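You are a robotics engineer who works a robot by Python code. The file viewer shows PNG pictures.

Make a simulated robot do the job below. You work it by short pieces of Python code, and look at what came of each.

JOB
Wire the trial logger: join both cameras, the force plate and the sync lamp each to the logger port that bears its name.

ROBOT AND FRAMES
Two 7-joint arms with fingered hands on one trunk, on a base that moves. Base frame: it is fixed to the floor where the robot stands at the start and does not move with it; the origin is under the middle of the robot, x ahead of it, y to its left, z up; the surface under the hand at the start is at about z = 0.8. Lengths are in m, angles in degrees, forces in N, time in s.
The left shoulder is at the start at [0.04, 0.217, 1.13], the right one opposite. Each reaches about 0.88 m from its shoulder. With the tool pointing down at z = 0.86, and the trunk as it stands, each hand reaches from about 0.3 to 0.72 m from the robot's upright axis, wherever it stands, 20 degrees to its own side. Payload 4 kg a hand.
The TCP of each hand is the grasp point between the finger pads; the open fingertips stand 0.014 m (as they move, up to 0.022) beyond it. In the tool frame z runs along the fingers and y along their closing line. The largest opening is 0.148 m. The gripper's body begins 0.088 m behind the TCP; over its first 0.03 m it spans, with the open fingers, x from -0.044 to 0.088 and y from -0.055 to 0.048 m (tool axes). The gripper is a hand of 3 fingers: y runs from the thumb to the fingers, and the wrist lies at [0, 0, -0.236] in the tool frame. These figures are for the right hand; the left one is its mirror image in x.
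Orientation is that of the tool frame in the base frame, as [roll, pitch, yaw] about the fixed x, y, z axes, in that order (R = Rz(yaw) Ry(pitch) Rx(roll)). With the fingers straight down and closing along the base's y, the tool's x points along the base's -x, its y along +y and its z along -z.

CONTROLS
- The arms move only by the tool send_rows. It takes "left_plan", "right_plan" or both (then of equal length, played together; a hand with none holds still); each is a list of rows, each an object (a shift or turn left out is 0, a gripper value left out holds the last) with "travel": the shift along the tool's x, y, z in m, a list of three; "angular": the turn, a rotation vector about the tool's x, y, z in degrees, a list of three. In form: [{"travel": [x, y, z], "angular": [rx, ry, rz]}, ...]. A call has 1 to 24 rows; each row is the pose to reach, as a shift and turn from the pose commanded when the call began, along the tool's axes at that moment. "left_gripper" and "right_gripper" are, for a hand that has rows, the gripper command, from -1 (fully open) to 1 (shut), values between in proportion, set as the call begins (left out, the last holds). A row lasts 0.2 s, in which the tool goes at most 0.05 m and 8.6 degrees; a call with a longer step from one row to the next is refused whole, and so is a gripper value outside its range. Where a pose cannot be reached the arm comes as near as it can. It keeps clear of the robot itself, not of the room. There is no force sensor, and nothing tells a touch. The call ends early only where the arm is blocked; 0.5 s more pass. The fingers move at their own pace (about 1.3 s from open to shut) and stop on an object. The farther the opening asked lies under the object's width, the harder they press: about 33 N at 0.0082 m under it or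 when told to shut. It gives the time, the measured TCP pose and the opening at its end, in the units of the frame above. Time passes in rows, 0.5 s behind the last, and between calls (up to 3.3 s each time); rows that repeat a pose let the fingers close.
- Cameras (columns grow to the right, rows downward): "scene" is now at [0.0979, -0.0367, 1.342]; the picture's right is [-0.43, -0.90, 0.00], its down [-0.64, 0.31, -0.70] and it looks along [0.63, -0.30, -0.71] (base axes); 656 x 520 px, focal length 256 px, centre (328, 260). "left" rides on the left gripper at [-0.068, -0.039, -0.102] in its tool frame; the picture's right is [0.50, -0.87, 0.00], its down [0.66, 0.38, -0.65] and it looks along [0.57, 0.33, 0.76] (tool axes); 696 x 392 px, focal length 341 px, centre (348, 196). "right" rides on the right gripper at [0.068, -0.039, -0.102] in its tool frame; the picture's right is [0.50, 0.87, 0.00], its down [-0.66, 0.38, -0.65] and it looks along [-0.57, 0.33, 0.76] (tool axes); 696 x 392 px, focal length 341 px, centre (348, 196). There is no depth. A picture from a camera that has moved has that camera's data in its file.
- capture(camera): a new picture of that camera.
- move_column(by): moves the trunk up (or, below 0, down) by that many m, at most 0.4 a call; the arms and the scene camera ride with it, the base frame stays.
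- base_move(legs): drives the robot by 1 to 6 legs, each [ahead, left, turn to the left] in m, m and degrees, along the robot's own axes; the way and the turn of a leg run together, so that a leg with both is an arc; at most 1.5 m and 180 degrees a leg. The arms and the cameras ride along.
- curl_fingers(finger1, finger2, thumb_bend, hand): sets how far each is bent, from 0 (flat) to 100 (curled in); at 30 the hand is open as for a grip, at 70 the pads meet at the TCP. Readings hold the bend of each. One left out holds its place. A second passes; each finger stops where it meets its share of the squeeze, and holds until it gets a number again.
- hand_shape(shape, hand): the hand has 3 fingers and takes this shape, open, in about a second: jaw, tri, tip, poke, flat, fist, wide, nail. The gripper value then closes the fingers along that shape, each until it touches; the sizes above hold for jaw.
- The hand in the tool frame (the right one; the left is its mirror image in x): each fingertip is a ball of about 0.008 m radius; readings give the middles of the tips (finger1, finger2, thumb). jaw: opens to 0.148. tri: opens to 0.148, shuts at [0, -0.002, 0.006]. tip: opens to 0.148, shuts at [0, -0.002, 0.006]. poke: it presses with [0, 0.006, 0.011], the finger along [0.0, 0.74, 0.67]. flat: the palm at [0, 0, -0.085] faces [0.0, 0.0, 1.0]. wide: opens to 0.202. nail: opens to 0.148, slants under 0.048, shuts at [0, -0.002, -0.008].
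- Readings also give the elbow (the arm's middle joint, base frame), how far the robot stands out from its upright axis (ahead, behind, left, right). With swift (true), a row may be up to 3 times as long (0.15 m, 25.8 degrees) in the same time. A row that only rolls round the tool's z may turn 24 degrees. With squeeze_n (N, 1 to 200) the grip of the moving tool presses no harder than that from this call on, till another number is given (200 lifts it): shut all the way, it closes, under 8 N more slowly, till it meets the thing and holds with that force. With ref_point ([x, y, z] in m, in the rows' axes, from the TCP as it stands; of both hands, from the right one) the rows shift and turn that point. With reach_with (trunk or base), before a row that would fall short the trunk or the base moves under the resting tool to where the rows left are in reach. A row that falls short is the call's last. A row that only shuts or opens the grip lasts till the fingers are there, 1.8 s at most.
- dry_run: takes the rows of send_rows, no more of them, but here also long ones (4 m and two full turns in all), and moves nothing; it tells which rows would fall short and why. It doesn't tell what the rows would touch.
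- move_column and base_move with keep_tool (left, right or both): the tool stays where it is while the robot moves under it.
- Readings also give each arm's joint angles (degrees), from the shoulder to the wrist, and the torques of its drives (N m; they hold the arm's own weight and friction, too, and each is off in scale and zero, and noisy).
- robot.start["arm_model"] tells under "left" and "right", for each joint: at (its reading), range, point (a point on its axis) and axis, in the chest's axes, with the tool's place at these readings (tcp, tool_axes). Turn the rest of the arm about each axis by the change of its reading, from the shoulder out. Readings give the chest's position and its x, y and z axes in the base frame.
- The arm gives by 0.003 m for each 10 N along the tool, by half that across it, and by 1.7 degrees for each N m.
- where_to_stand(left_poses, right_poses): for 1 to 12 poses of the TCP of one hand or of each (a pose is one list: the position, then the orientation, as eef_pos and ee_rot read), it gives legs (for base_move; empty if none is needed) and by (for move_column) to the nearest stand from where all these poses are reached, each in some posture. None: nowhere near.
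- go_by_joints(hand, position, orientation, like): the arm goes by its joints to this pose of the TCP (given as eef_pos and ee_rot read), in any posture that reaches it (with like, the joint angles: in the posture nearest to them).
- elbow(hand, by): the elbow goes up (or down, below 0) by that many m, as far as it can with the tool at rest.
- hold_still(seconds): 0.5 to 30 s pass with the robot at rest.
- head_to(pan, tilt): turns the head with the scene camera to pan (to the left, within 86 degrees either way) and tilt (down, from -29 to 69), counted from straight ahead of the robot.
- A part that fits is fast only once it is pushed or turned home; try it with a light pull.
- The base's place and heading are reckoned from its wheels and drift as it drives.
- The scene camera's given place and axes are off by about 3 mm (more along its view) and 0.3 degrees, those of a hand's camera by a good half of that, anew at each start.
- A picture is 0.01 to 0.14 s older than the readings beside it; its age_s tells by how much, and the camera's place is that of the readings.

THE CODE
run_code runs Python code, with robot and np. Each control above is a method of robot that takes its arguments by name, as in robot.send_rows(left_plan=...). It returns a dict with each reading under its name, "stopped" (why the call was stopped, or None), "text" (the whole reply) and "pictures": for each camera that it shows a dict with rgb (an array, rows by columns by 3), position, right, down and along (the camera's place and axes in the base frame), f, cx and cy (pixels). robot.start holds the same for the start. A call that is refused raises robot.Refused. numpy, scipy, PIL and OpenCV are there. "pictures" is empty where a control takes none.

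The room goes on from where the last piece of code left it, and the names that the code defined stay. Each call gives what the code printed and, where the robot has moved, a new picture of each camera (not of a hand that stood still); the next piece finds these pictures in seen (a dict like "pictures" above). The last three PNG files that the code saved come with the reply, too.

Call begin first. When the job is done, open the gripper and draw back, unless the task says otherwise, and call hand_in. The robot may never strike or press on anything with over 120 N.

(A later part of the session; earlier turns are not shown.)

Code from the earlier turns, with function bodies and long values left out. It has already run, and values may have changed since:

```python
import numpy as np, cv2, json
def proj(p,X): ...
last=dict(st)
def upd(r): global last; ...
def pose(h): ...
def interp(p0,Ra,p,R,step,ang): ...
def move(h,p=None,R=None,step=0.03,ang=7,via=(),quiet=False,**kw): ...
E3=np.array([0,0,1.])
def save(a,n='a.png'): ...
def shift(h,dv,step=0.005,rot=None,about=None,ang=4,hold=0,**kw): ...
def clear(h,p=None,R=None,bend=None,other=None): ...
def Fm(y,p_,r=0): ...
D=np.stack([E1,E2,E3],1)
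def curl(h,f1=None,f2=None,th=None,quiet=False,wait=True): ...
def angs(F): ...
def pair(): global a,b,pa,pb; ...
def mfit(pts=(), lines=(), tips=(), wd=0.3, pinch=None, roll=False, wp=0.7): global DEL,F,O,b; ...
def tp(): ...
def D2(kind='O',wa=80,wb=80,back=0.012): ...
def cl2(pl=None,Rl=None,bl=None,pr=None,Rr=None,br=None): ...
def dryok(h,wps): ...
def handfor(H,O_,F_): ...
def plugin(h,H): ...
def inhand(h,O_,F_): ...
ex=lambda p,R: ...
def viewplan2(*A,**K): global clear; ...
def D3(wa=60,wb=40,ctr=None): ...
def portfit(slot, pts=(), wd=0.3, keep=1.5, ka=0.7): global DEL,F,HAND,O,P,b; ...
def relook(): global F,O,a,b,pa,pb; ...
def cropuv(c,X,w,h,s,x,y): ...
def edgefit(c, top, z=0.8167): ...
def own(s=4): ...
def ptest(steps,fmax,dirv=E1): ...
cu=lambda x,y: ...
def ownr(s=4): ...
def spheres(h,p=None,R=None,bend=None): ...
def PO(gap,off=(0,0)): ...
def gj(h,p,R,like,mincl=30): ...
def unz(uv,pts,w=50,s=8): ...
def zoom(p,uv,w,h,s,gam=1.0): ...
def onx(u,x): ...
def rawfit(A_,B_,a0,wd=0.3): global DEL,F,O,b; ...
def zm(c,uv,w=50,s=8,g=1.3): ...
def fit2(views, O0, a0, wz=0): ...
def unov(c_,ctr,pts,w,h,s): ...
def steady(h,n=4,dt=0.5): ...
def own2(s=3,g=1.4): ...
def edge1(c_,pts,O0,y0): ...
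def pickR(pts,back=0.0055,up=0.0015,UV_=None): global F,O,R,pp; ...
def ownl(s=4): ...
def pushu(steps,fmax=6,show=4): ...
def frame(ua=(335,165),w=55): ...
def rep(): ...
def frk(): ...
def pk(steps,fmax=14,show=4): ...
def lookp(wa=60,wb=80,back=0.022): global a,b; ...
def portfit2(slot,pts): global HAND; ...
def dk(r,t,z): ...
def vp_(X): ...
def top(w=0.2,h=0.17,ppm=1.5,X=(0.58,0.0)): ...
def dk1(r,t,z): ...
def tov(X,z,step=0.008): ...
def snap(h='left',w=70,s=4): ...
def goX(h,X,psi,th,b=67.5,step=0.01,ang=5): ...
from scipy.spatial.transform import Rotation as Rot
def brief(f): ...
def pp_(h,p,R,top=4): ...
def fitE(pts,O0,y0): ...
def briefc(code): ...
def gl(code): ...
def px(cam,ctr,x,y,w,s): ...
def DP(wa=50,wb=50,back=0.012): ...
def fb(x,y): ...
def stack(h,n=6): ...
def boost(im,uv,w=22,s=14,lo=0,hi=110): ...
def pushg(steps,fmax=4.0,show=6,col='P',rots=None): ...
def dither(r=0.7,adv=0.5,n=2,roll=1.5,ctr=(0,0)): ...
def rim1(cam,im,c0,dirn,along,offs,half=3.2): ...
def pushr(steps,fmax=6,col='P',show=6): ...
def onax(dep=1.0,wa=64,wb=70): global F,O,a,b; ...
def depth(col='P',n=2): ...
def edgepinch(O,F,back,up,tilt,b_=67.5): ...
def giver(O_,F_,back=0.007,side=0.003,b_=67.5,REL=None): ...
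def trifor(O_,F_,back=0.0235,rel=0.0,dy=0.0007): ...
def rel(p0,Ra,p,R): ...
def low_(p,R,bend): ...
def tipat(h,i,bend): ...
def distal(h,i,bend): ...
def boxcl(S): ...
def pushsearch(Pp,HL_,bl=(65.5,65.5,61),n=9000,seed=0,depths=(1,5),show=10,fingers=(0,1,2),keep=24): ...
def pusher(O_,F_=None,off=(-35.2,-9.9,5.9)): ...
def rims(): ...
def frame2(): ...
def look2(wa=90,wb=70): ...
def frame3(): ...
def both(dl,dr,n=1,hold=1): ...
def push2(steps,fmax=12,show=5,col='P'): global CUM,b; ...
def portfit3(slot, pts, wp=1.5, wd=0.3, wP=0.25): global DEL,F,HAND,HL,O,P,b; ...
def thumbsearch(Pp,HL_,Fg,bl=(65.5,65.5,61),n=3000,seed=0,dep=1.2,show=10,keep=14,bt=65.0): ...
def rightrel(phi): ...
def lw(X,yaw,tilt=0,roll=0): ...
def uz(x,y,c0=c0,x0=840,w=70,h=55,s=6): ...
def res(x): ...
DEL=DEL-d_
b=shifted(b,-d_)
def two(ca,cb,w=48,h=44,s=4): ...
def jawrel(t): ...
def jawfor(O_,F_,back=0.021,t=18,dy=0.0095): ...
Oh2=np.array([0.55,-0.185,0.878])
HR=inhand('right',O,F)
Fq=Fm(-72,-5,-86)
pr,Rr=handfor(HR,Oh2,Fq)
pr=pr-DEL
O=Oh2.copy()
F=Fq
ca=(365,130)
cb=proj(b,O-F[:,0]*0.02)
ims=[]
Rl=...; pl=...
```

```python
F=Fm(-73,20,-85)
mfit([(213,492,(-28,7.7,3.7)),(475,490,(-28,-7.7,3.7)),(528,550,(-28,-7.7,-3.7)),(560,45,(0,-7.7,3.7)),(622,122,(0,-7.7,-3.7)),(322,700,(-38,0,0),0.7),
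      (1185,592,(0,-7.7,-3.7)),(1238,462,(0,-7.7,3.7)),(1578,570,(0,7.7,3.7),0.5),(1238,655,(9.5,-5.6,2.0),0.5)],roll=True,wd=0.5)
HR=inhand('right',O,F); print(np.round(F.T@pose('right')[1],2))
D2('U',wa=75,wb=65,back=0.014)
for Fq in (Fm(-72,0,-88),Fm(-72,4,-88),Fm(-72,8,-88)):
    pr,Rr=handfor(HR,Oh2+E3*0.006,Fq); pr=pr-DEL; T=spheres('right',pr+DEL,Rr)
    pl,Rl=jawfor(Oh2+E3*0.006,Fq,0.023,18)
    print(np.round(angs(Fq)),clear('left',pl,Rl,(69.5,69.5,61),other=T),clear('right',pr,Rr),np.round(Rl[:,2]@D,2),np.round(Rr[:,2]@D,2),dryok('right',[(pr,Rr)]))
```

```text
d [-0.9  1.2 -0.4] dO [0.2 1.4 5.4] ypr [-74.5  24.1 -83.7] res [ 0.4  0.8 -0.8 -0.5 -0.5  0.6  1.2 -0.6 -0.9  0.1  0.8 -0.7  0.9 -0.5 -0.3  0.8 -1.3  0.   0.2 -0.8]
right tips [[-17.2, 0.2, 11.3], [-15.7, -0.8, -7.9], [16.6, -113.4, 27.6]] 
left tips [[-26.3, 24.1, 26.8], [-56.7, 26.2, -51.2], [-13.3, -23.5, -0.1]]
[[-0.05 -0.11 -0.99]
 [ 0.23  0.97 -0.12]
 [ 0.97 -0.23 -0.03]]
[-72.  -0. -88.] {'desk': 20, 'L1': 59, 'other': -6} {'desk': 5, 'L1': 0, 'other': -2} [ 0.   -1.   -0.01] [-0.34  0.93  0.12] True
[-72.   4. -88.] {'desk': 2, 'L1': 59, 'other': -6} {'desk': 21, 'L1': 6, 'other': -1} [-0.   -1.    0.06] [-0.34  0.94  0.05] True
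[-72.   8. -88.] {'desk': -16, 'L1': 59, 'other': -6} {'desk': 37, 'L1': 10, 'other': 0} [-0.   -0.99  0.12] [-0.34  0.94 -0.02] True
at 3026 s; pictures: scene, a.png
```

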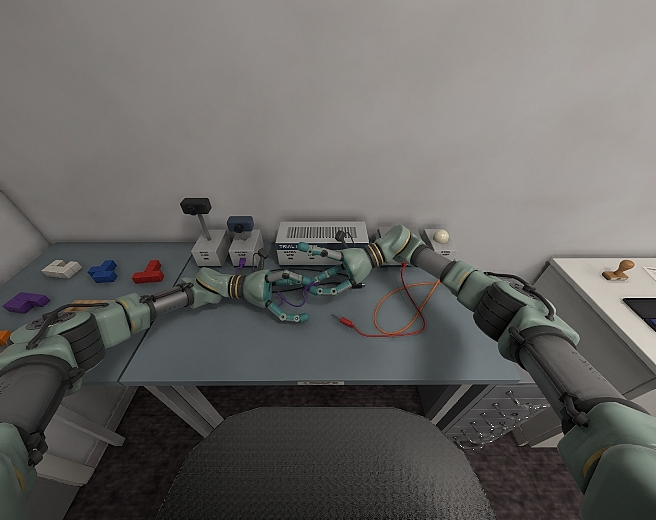

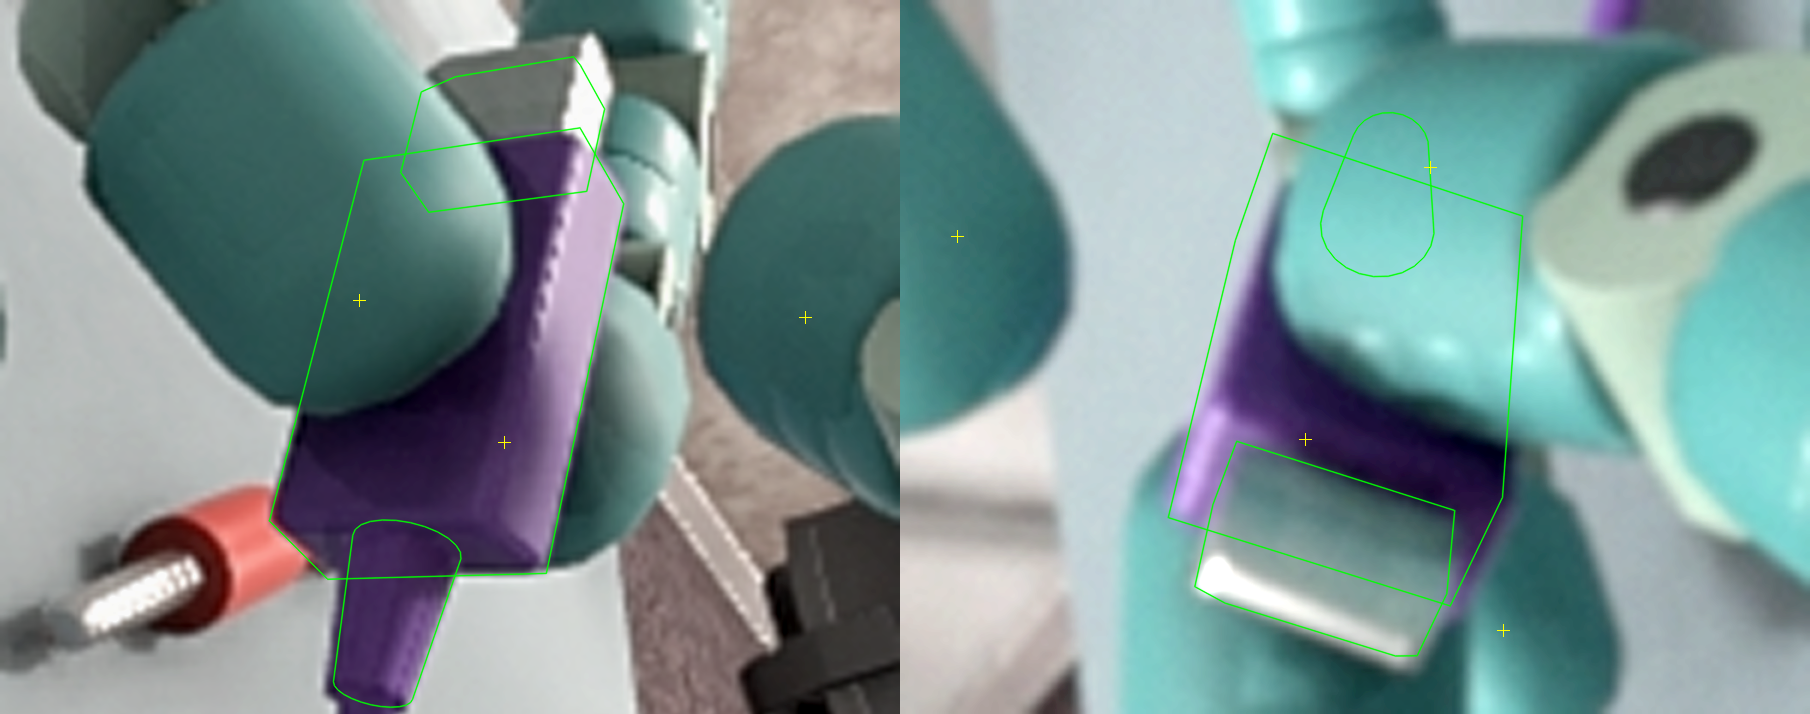

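```python
Q=O-F[:,0]*0.0165; Q2=Q+E3*0.008
Fq=Fm(-74,13,-86); Oq=Q2+Fq[:,0]*0.0165
pr,Rr=handfor(HR,Oq,Fq); pr=pr-DEL
Fl=Fm(-74,2,-86); Ol=Q2+Fl[:,0]*0.0165
pl,Rl=jawfor(Ol,Fl,0.0235,18,dy=0.0125)
print(clear('right',pr,Rr),clear('left',pl,Rl))
pl0,Rl0=pose('left');pr0,Rr0=pose('right')
A_=interp(pl0,Rl0,pl,Rl,0.002,1.5);B_=interp(pr0,Rr0,pr,Rr,0.002,1.5);n=max(len(A_),len(B_))
def lerp(p0,R0,p1,R1,k): return p0+(p1-p0)*k,Rot.from_rotvec(Rot.from_matrix(R1@R0.T).as_rotvec()*k).as_matrix()@R0
def both2(pl,Rl,pr,Rr,n):
    pl0,Rl0=pose('left');pr0,Rr0=pose('right')
    return upd(robot.send_rows(left_plan=[rel(pl0,Rl0,*lerp(pl0,Rl0,pl,Rl,(k+1)/n)) for k in range(n)],right_plan=[rel(pr0,Rr0,*lerp(pr0,Rr0,pr,Rr,(k+1)/n)) for k in range(n)]))
both2(pl,Rl,pr,Rr,10)
O=Oq;F=Fq
ca=(365,150);cb=(365,150); ims=[two(ca,cb,w=75,h=75,s=3)]
for v in ((60,55),(64,64),(67,67)):
    curl('left',*v); ims.append(two(ca,cb,w=75,h=75,s=3))
save(np.hstack(ims),'b.png')
pair(); D2('U',wa=75,wb=65,back=0.014); tp()
```

```text
{'desk': 56, 'L1': 23, 'other': -1} {'desk': 12, 'L1': 54, 'other': 2}
bend [60.0, 55.0, 56.0] tips [[-23.3, 13.3, 5.8], [31.4, 17.1, 5.9], [0.6, -33.3, 6.0]]
bend [64.0, 63.0, 56.0] tips [[-16.4, 8.3, 5.9], [17.8, 10.4, 5.9], [0.6, -33.3, 6.0]]
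bend [67.0, 66.0, 56.0] tips [[-11.1, 7.6, 6.0], [13.1, 7.9, 6.5], [0.6, -33.3, 6.0]]
right tips [[-12.0, 0.4, 8.8], [-13.1, -0.5, -8.8], [19.3, -113.0, 27.1]] 
left tips [[-23.3, 19.6, 9.4], [-30.5, 18.4, -13.7], [-19.0, -21.3, -1.5]]
at 3039 s; pictures: scene, right, left, b.png, a.png
```

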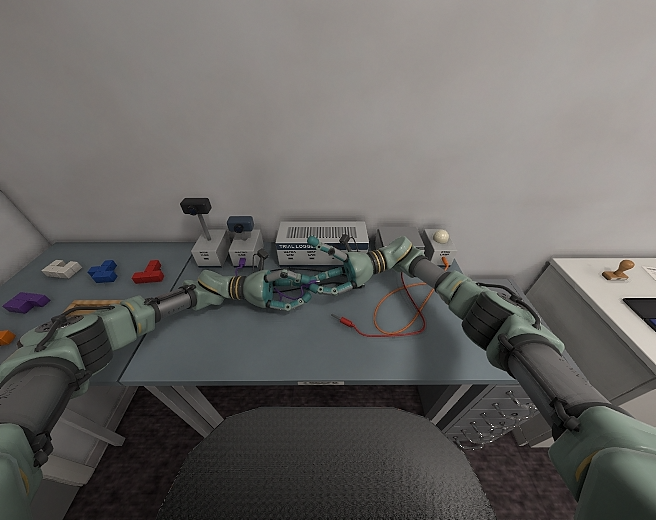

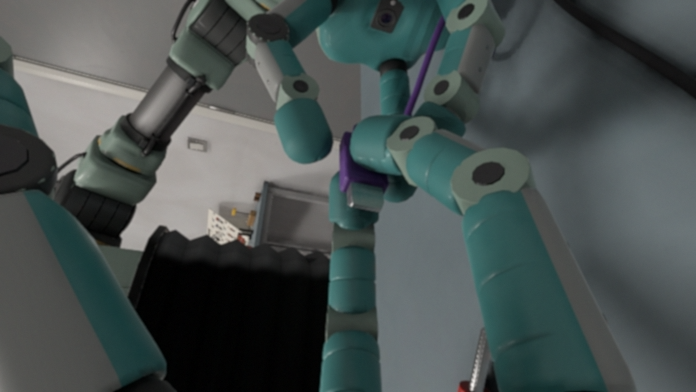

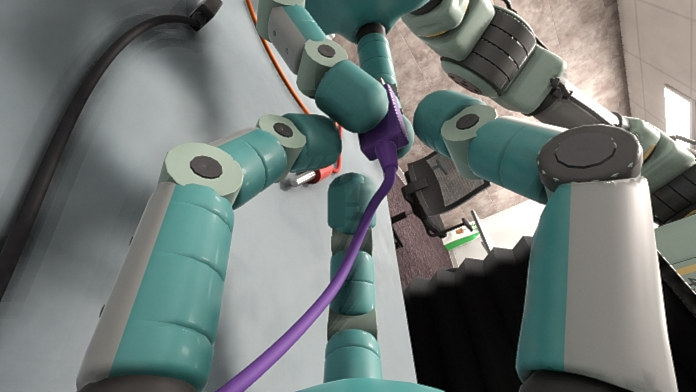

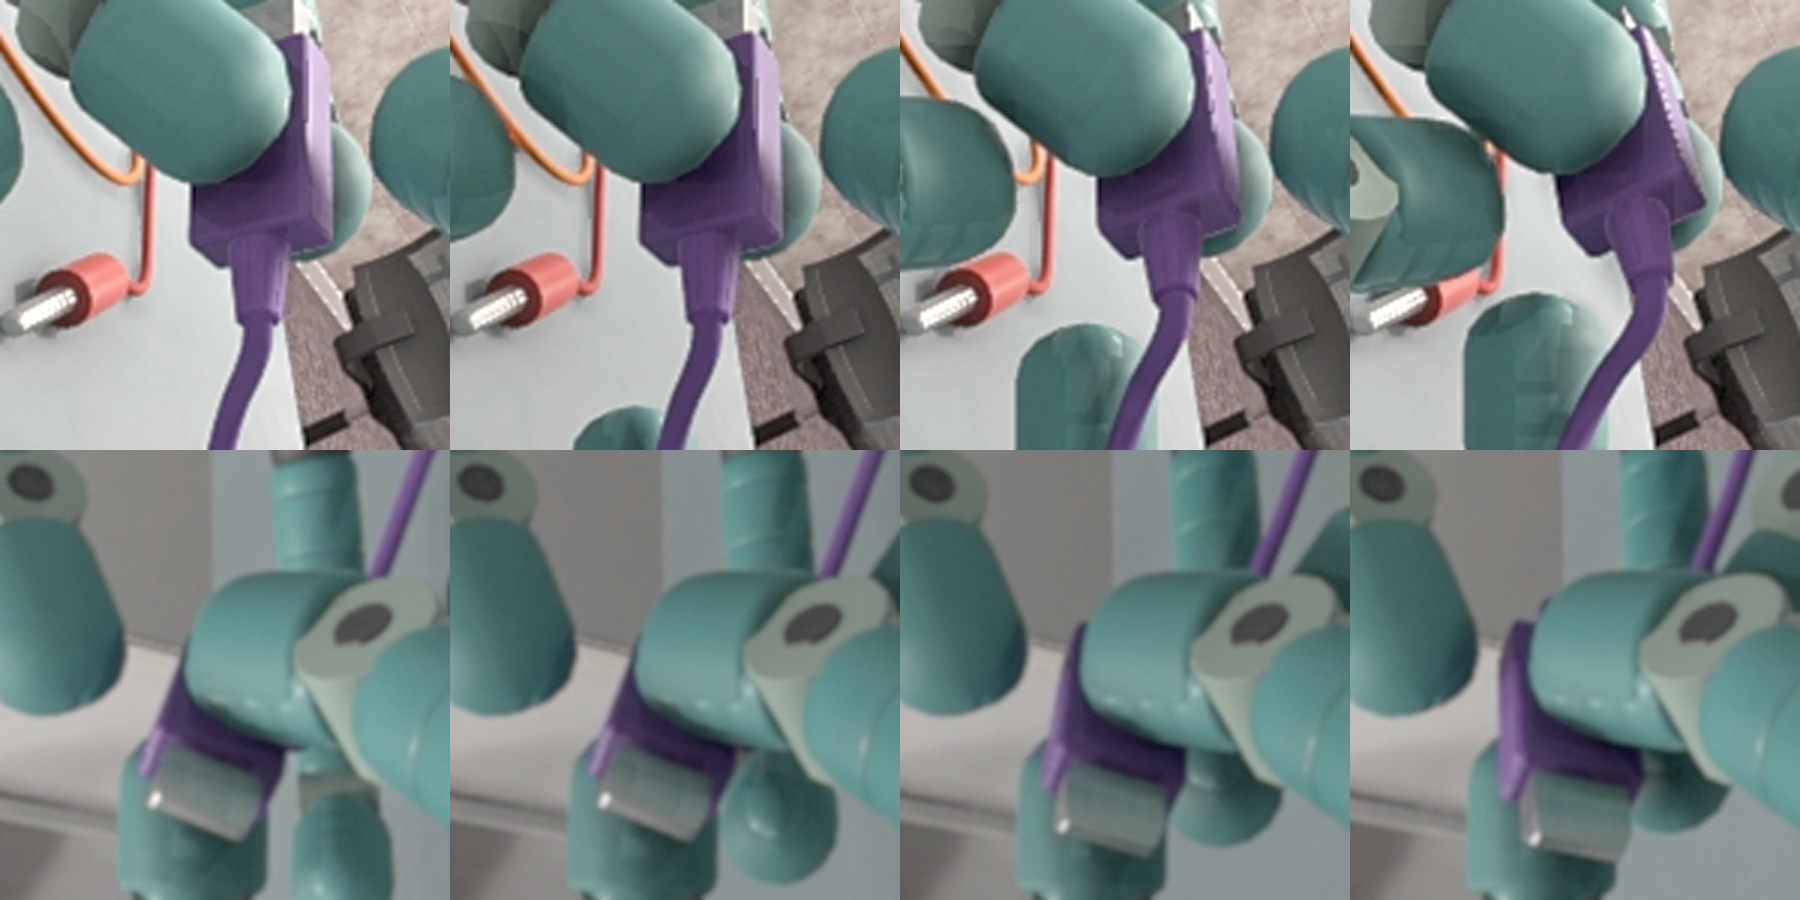

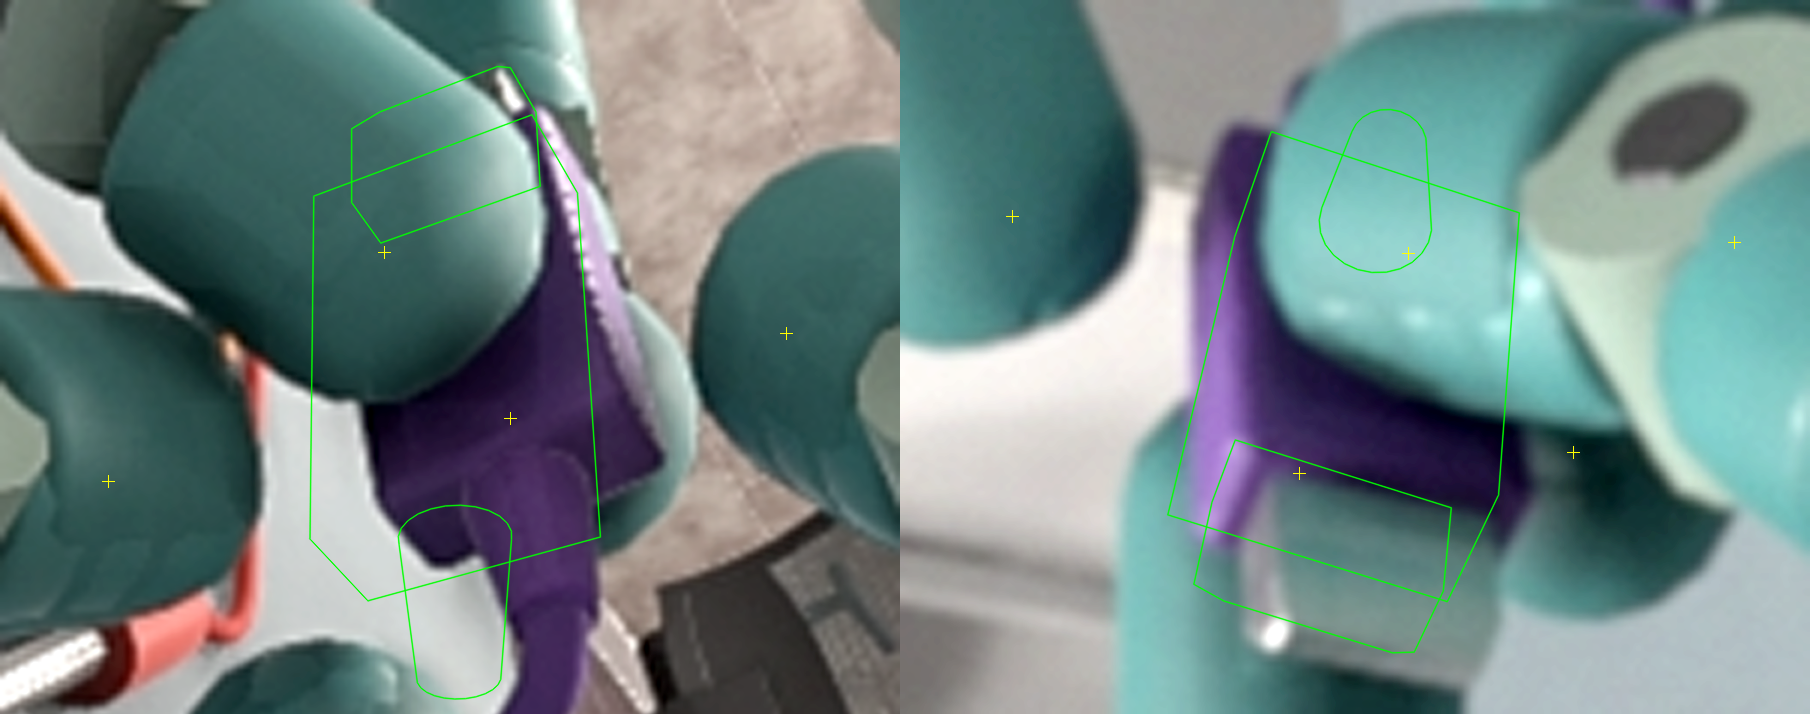

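```python
F=Fm(-74,2,-86)
mfit([(378,500,(-28,7.7,3.7)),(437,568,(-28,7.7,-3.7)),(612,385,(-28,-7.7,3.7)),(667,462,(-28,-7.7,-3.7)),(540,108,(0,-7.7,3.7)),(555,635,(-38,0,0),0.7),
      (1232,127,(-28,-7.7,3.7)),(1197,215,(-28,-7.7,-3.7),0.5),(1205,548,(0,-7.7,-3.7)),(1250,445,(0,-7.7,3.7)),(1530,485,(0,7.7,3.7),0.6),(1275,635,(9.5,-5.6,2.0),0.5)],roll=True,wd=0.5)
print(np.round(F.T@pose('left')[1],2))
pl,Rl=jawfor(O,F,0.0225,18,dy=0.0115); print((pl-pose('left')[0])@F*1e3,Rot.from_matrix(Rl@pose('left')[1].T).as_rotvec(degrees=True)@F,clear('left',pl,Rl))
D2('U',wa=75,wb=65,back=0.014)
```

```text
d [-0.3 -0.2  2.4] dO [-0.7 -0.8  0.3] ypr [-77.9   2.3 -85.5] res [ 0.8  0.4 -0.3  0.4  1.1  1.4 -0.6  1.2 -1.2 -1.2 -0.2 -2.9  0.2 -1.1  0.2 -0.1  0.3 -0.3 -0.7  0.9 -0.5  1.6  0.4 -1.2]
right tips [[-12.8, 0.5, 8.5], [-12.6, -0.3, -9.2], [-4.1, -116.5, 28.3]] 
left tips [[-20.7, 23.9, 8.4], [-26.1, 23.9, -15.2], [-23.0, -17.2, -2.5]]
[[-0.24 -0.01  0.97]
 [-0.01  1.    0.01]
 [-0.97 -0.01 -0.24]]
[ 0.9394 -4.5618  2.7009] [ 0.5817  3.912  -0.8167] {'desk': 15, 'L1': 46, 'other': -3}
at 3039 s; pictures: a.png
```

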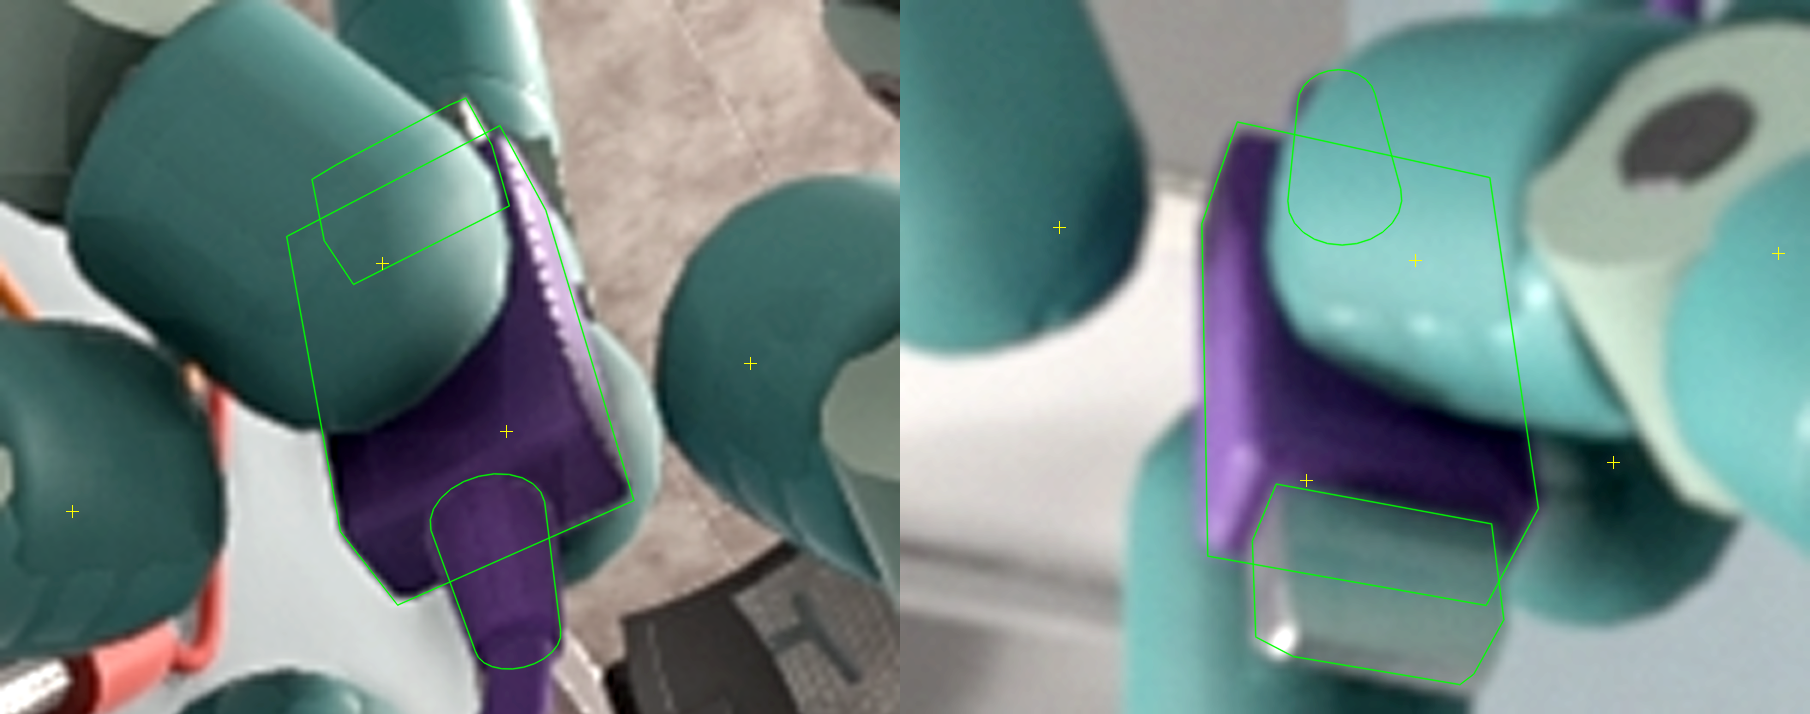

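```python
shift('left',F@np.array([0.9,-3.0,1.9])*1e-3,rot=F[:,1]*3,about=O-F[:,0]*0.0225,step=0.0015,ang=1.5)
ims=[two(ca,cb,w=60,h=60,s=4)]
curl('left',69.3,69.3,58.5); ims.append(two(ca,cb,w=60,h=60,s=4))
save(np.hstack(ims),'b.png')
pair(); D2('U',wa=75,wb=65,back=0.014); tp()
```

```text
bend [69.0, 68.0, 57.0] tips [[-9.2, 5.0, 5.7], [10.4, 6.2, 6.5], [-0.3, -30.0, 5.0]]
right tips [[-15.1, 0.7, 9.3], [-12.5, -0.1, -9.2], [-4.0, -116.3, 28.2]] 
left tips [[-21.5, 18.2, 7.2], [-26.4, 19.1, -11.8], [-24.0, -16.8, -1.4]]
at 3044 s; pictures: scene, left, b.png, a.png
```

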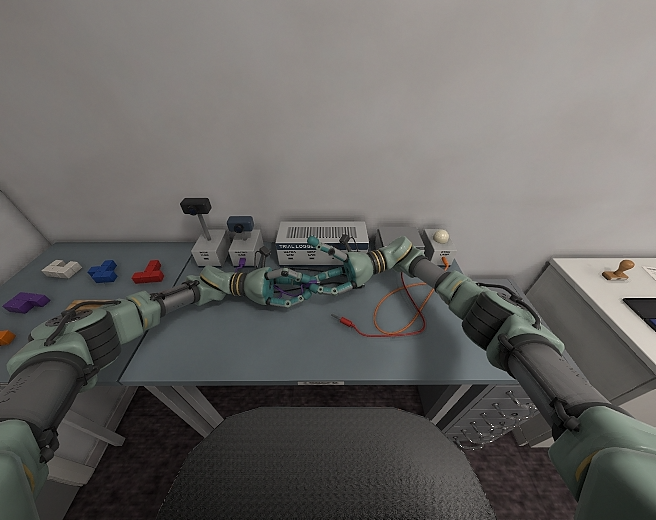

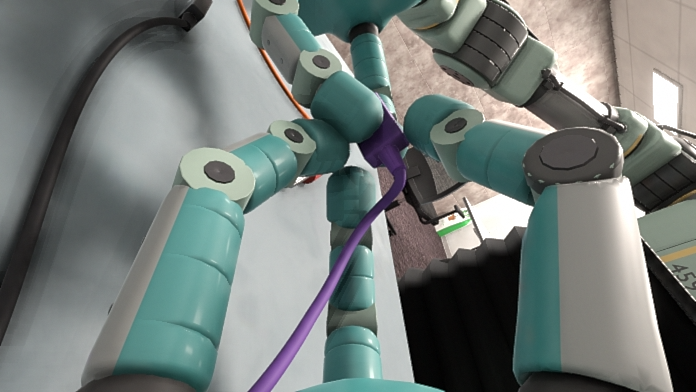

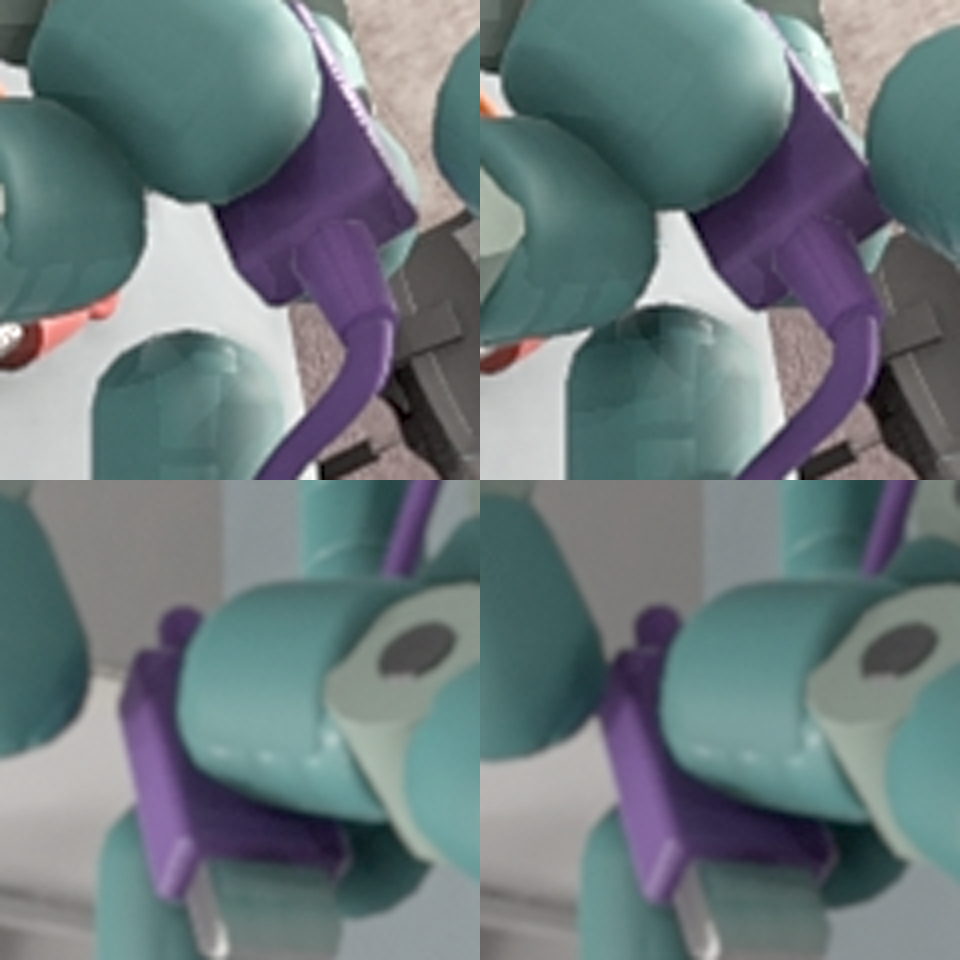

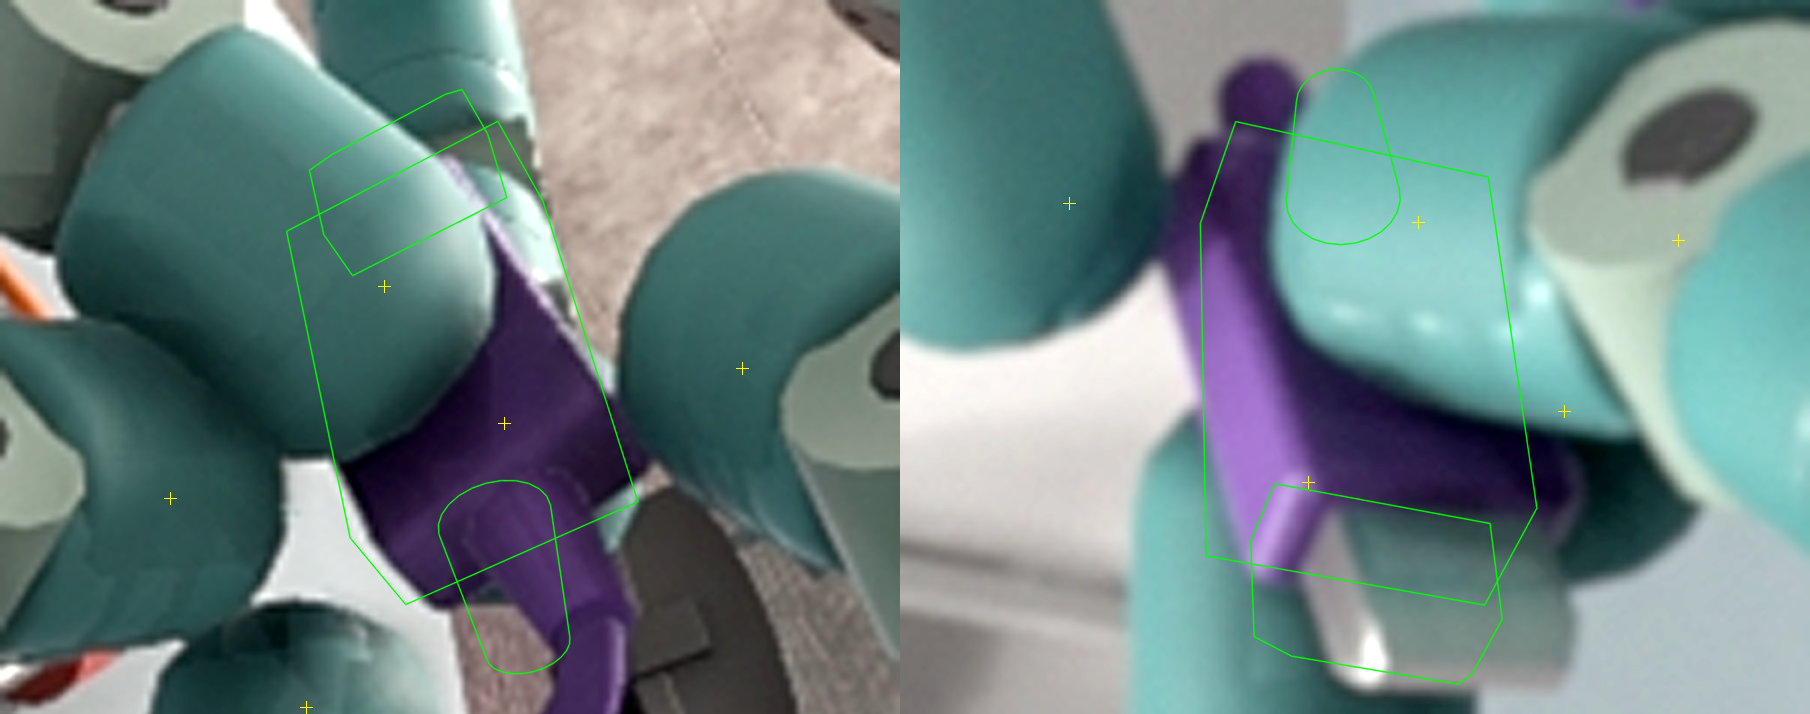

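```python
ims=[]
curl('left',th=60.3); ims.append(two(ca,cb,w=60,h=60,s=4))
shift('left',F@np.array([0.8,-3.0,1.2])*1e-3,step=0.0015); ims.append(two(ca,cb,w=60,h=60,s=4))
curl('left',70.5,70.5,62.0); ims.append(two(ca,cb,w=60,h=60,s=4))
save(np.hstack(ims),'b.png')
pair(); D2('U',wa=75,wb=65,back=0.014); tp()
```

```text
bend [69.0, 68.0, 62.0] tips [[-8.4, 5.0, 5.7], [10.1, 6.2, 6.4], [0.2, -25.4, 7.4]]
bend [70.0, 68.0, 61.0] tips [[-7.4, 3.9, 5.5], [9.3, 6.2, 7.5], [0.6, -24.9, 5.1]]
right tips [[-13.4, -0.7, 10.3], [-11.6, -1.2, -7.6], [-3.6, -116.6, 30.1]] 
left tips [[-19.9, 13.2, 6.5], [-22.8, 15.3, -10.1], [-22.4, -15.7, -0.8]]
at 3055 s; pictures: scene, left, b.png, a.png
```

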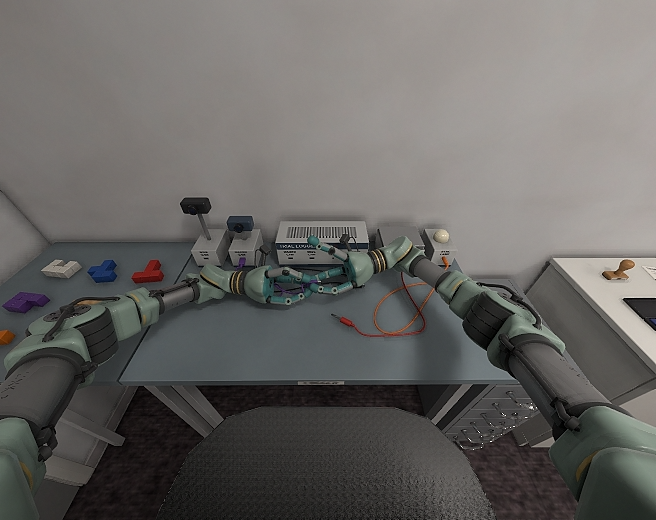

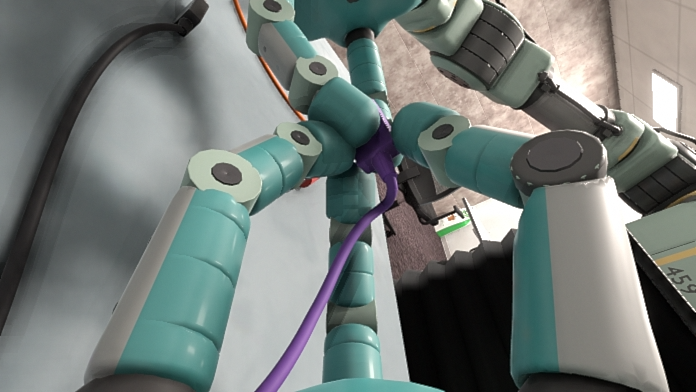

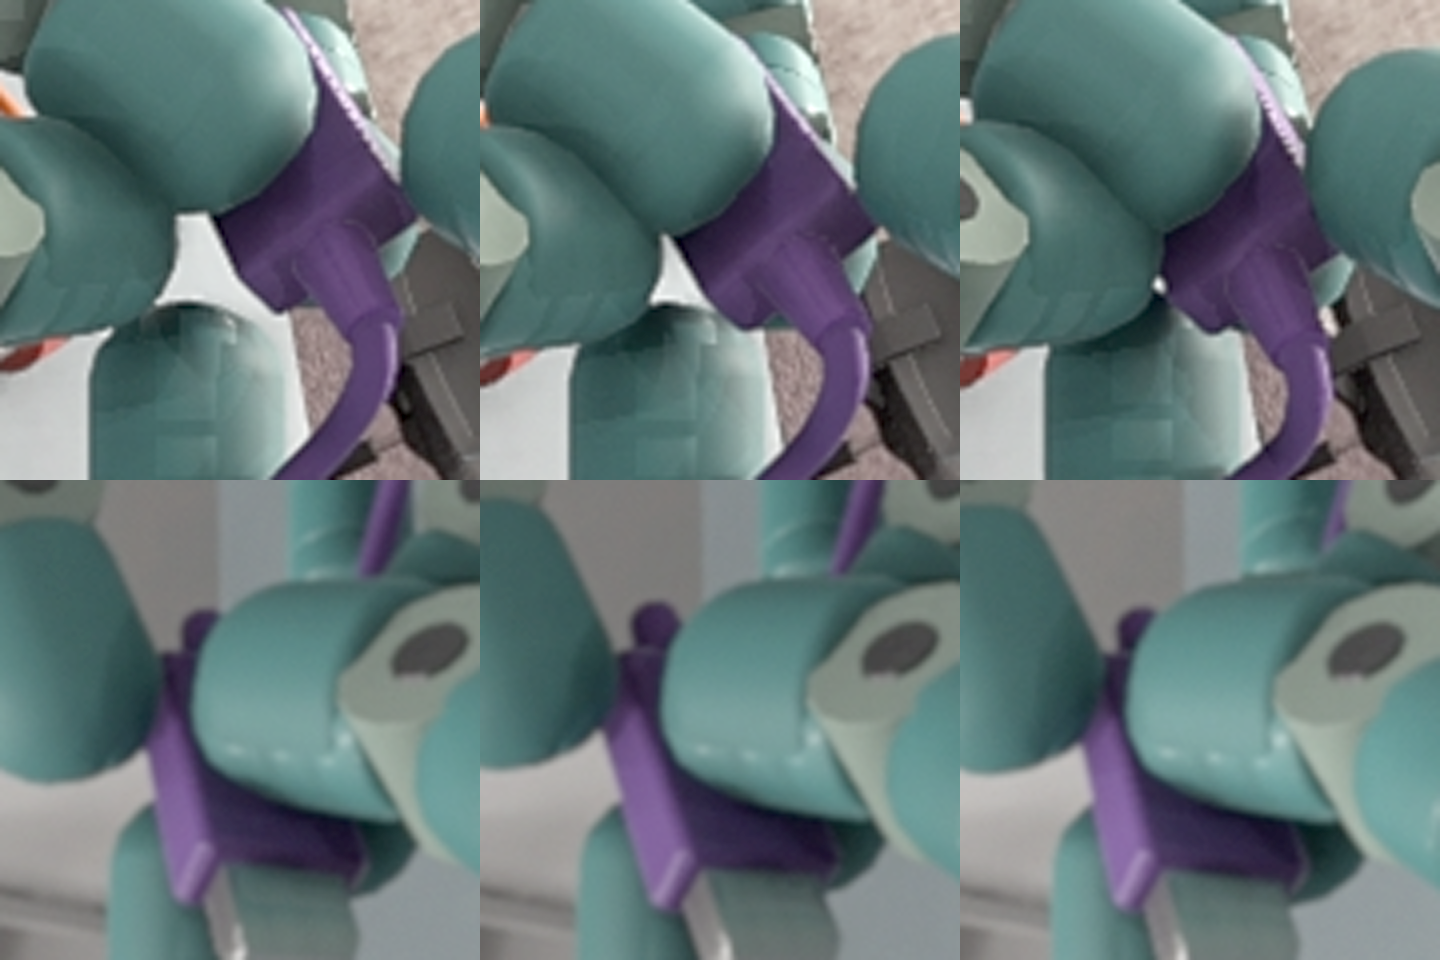

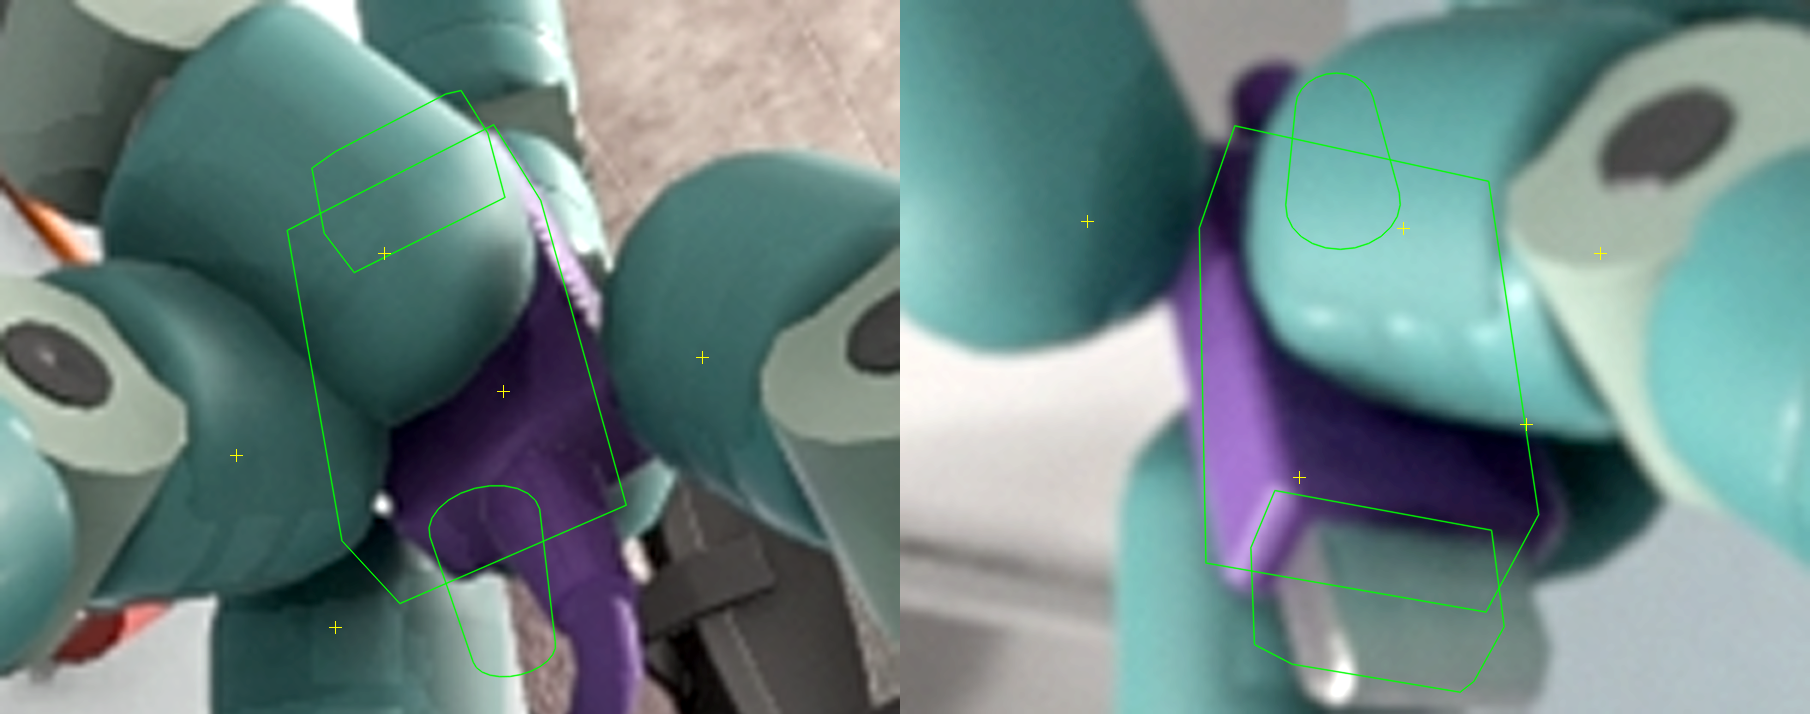

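```python
ims=[]
curl('left',72,72,64); ims.append(two(ca,cb,w=58,h=58,s=4))
def lt(): print('   L',last['left_bend'],np.round(np.array(last['left_fingertips'])*1e3,1).tolist())
curl('right',66,66); lt(); ims.append(two(ca,cb,w=58,h=58,s=4))
curl('right',63,63); lt(); ims.append(two(ca,cb,w=58,h=58,s=4))
p_,R_=pose('right'); shift('right',-R_[:,2]*0.02,step=0.003); lt(); ims.append(two(ca,cb,w=58,h=58,s=4))
save(np.hstack(ims),'b.png')
pair(); D2('U',wa=65,wb=55,back=0.014); tp()
```

```text
bend [70.0, 70.0, 65.0] tips [[-6.6, 6.7, 4.4], [6.9, 5.0, 5.3], [0.0, -21.8, 7.9]]
bend [67.0, 66.0, 18.0] tips [[12.8, 5.0, 6.2], [-12.3, 8.1, 6.2], [-0.2, -113.2, -13.0]]
   L [70.0, 70.0, 65.0] [[-6.6, 6.7, 4.4], [7.0, 6.3, 5.3], [0.3, -21.6, 7.4]]
bend [65.0, 63.0, 18.0] tips [[16.8, 7.8, 5.3], [-18.1, 10.2, 6.3], [-0.2, -113.2, -13.0]]
   L [70.0, 70.0, 65.0] [[-6.7, 6.8, 4.9], [7.0, 6.3, 5.3], [0.3, -21.6, 7.4]]
   L [70.0, 69.0, 63.0] [[-8.0, 3.8, 3.6], [8.3, 7.0, 6.6], [0.3, -20.1, 5.2]]
right tips [[5.3, 7.5, 16.3], [8.3, -1.1, -18.5], [15.2, -117.4, 29.9]] 
left tips [[-19.8, 12.1, 8.8], [-21.6, 15.1, -7.7], [-20.4, -11.9, 0.6]]
at 3068 s; pictures: scene, right, left, b.png, a.png
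```

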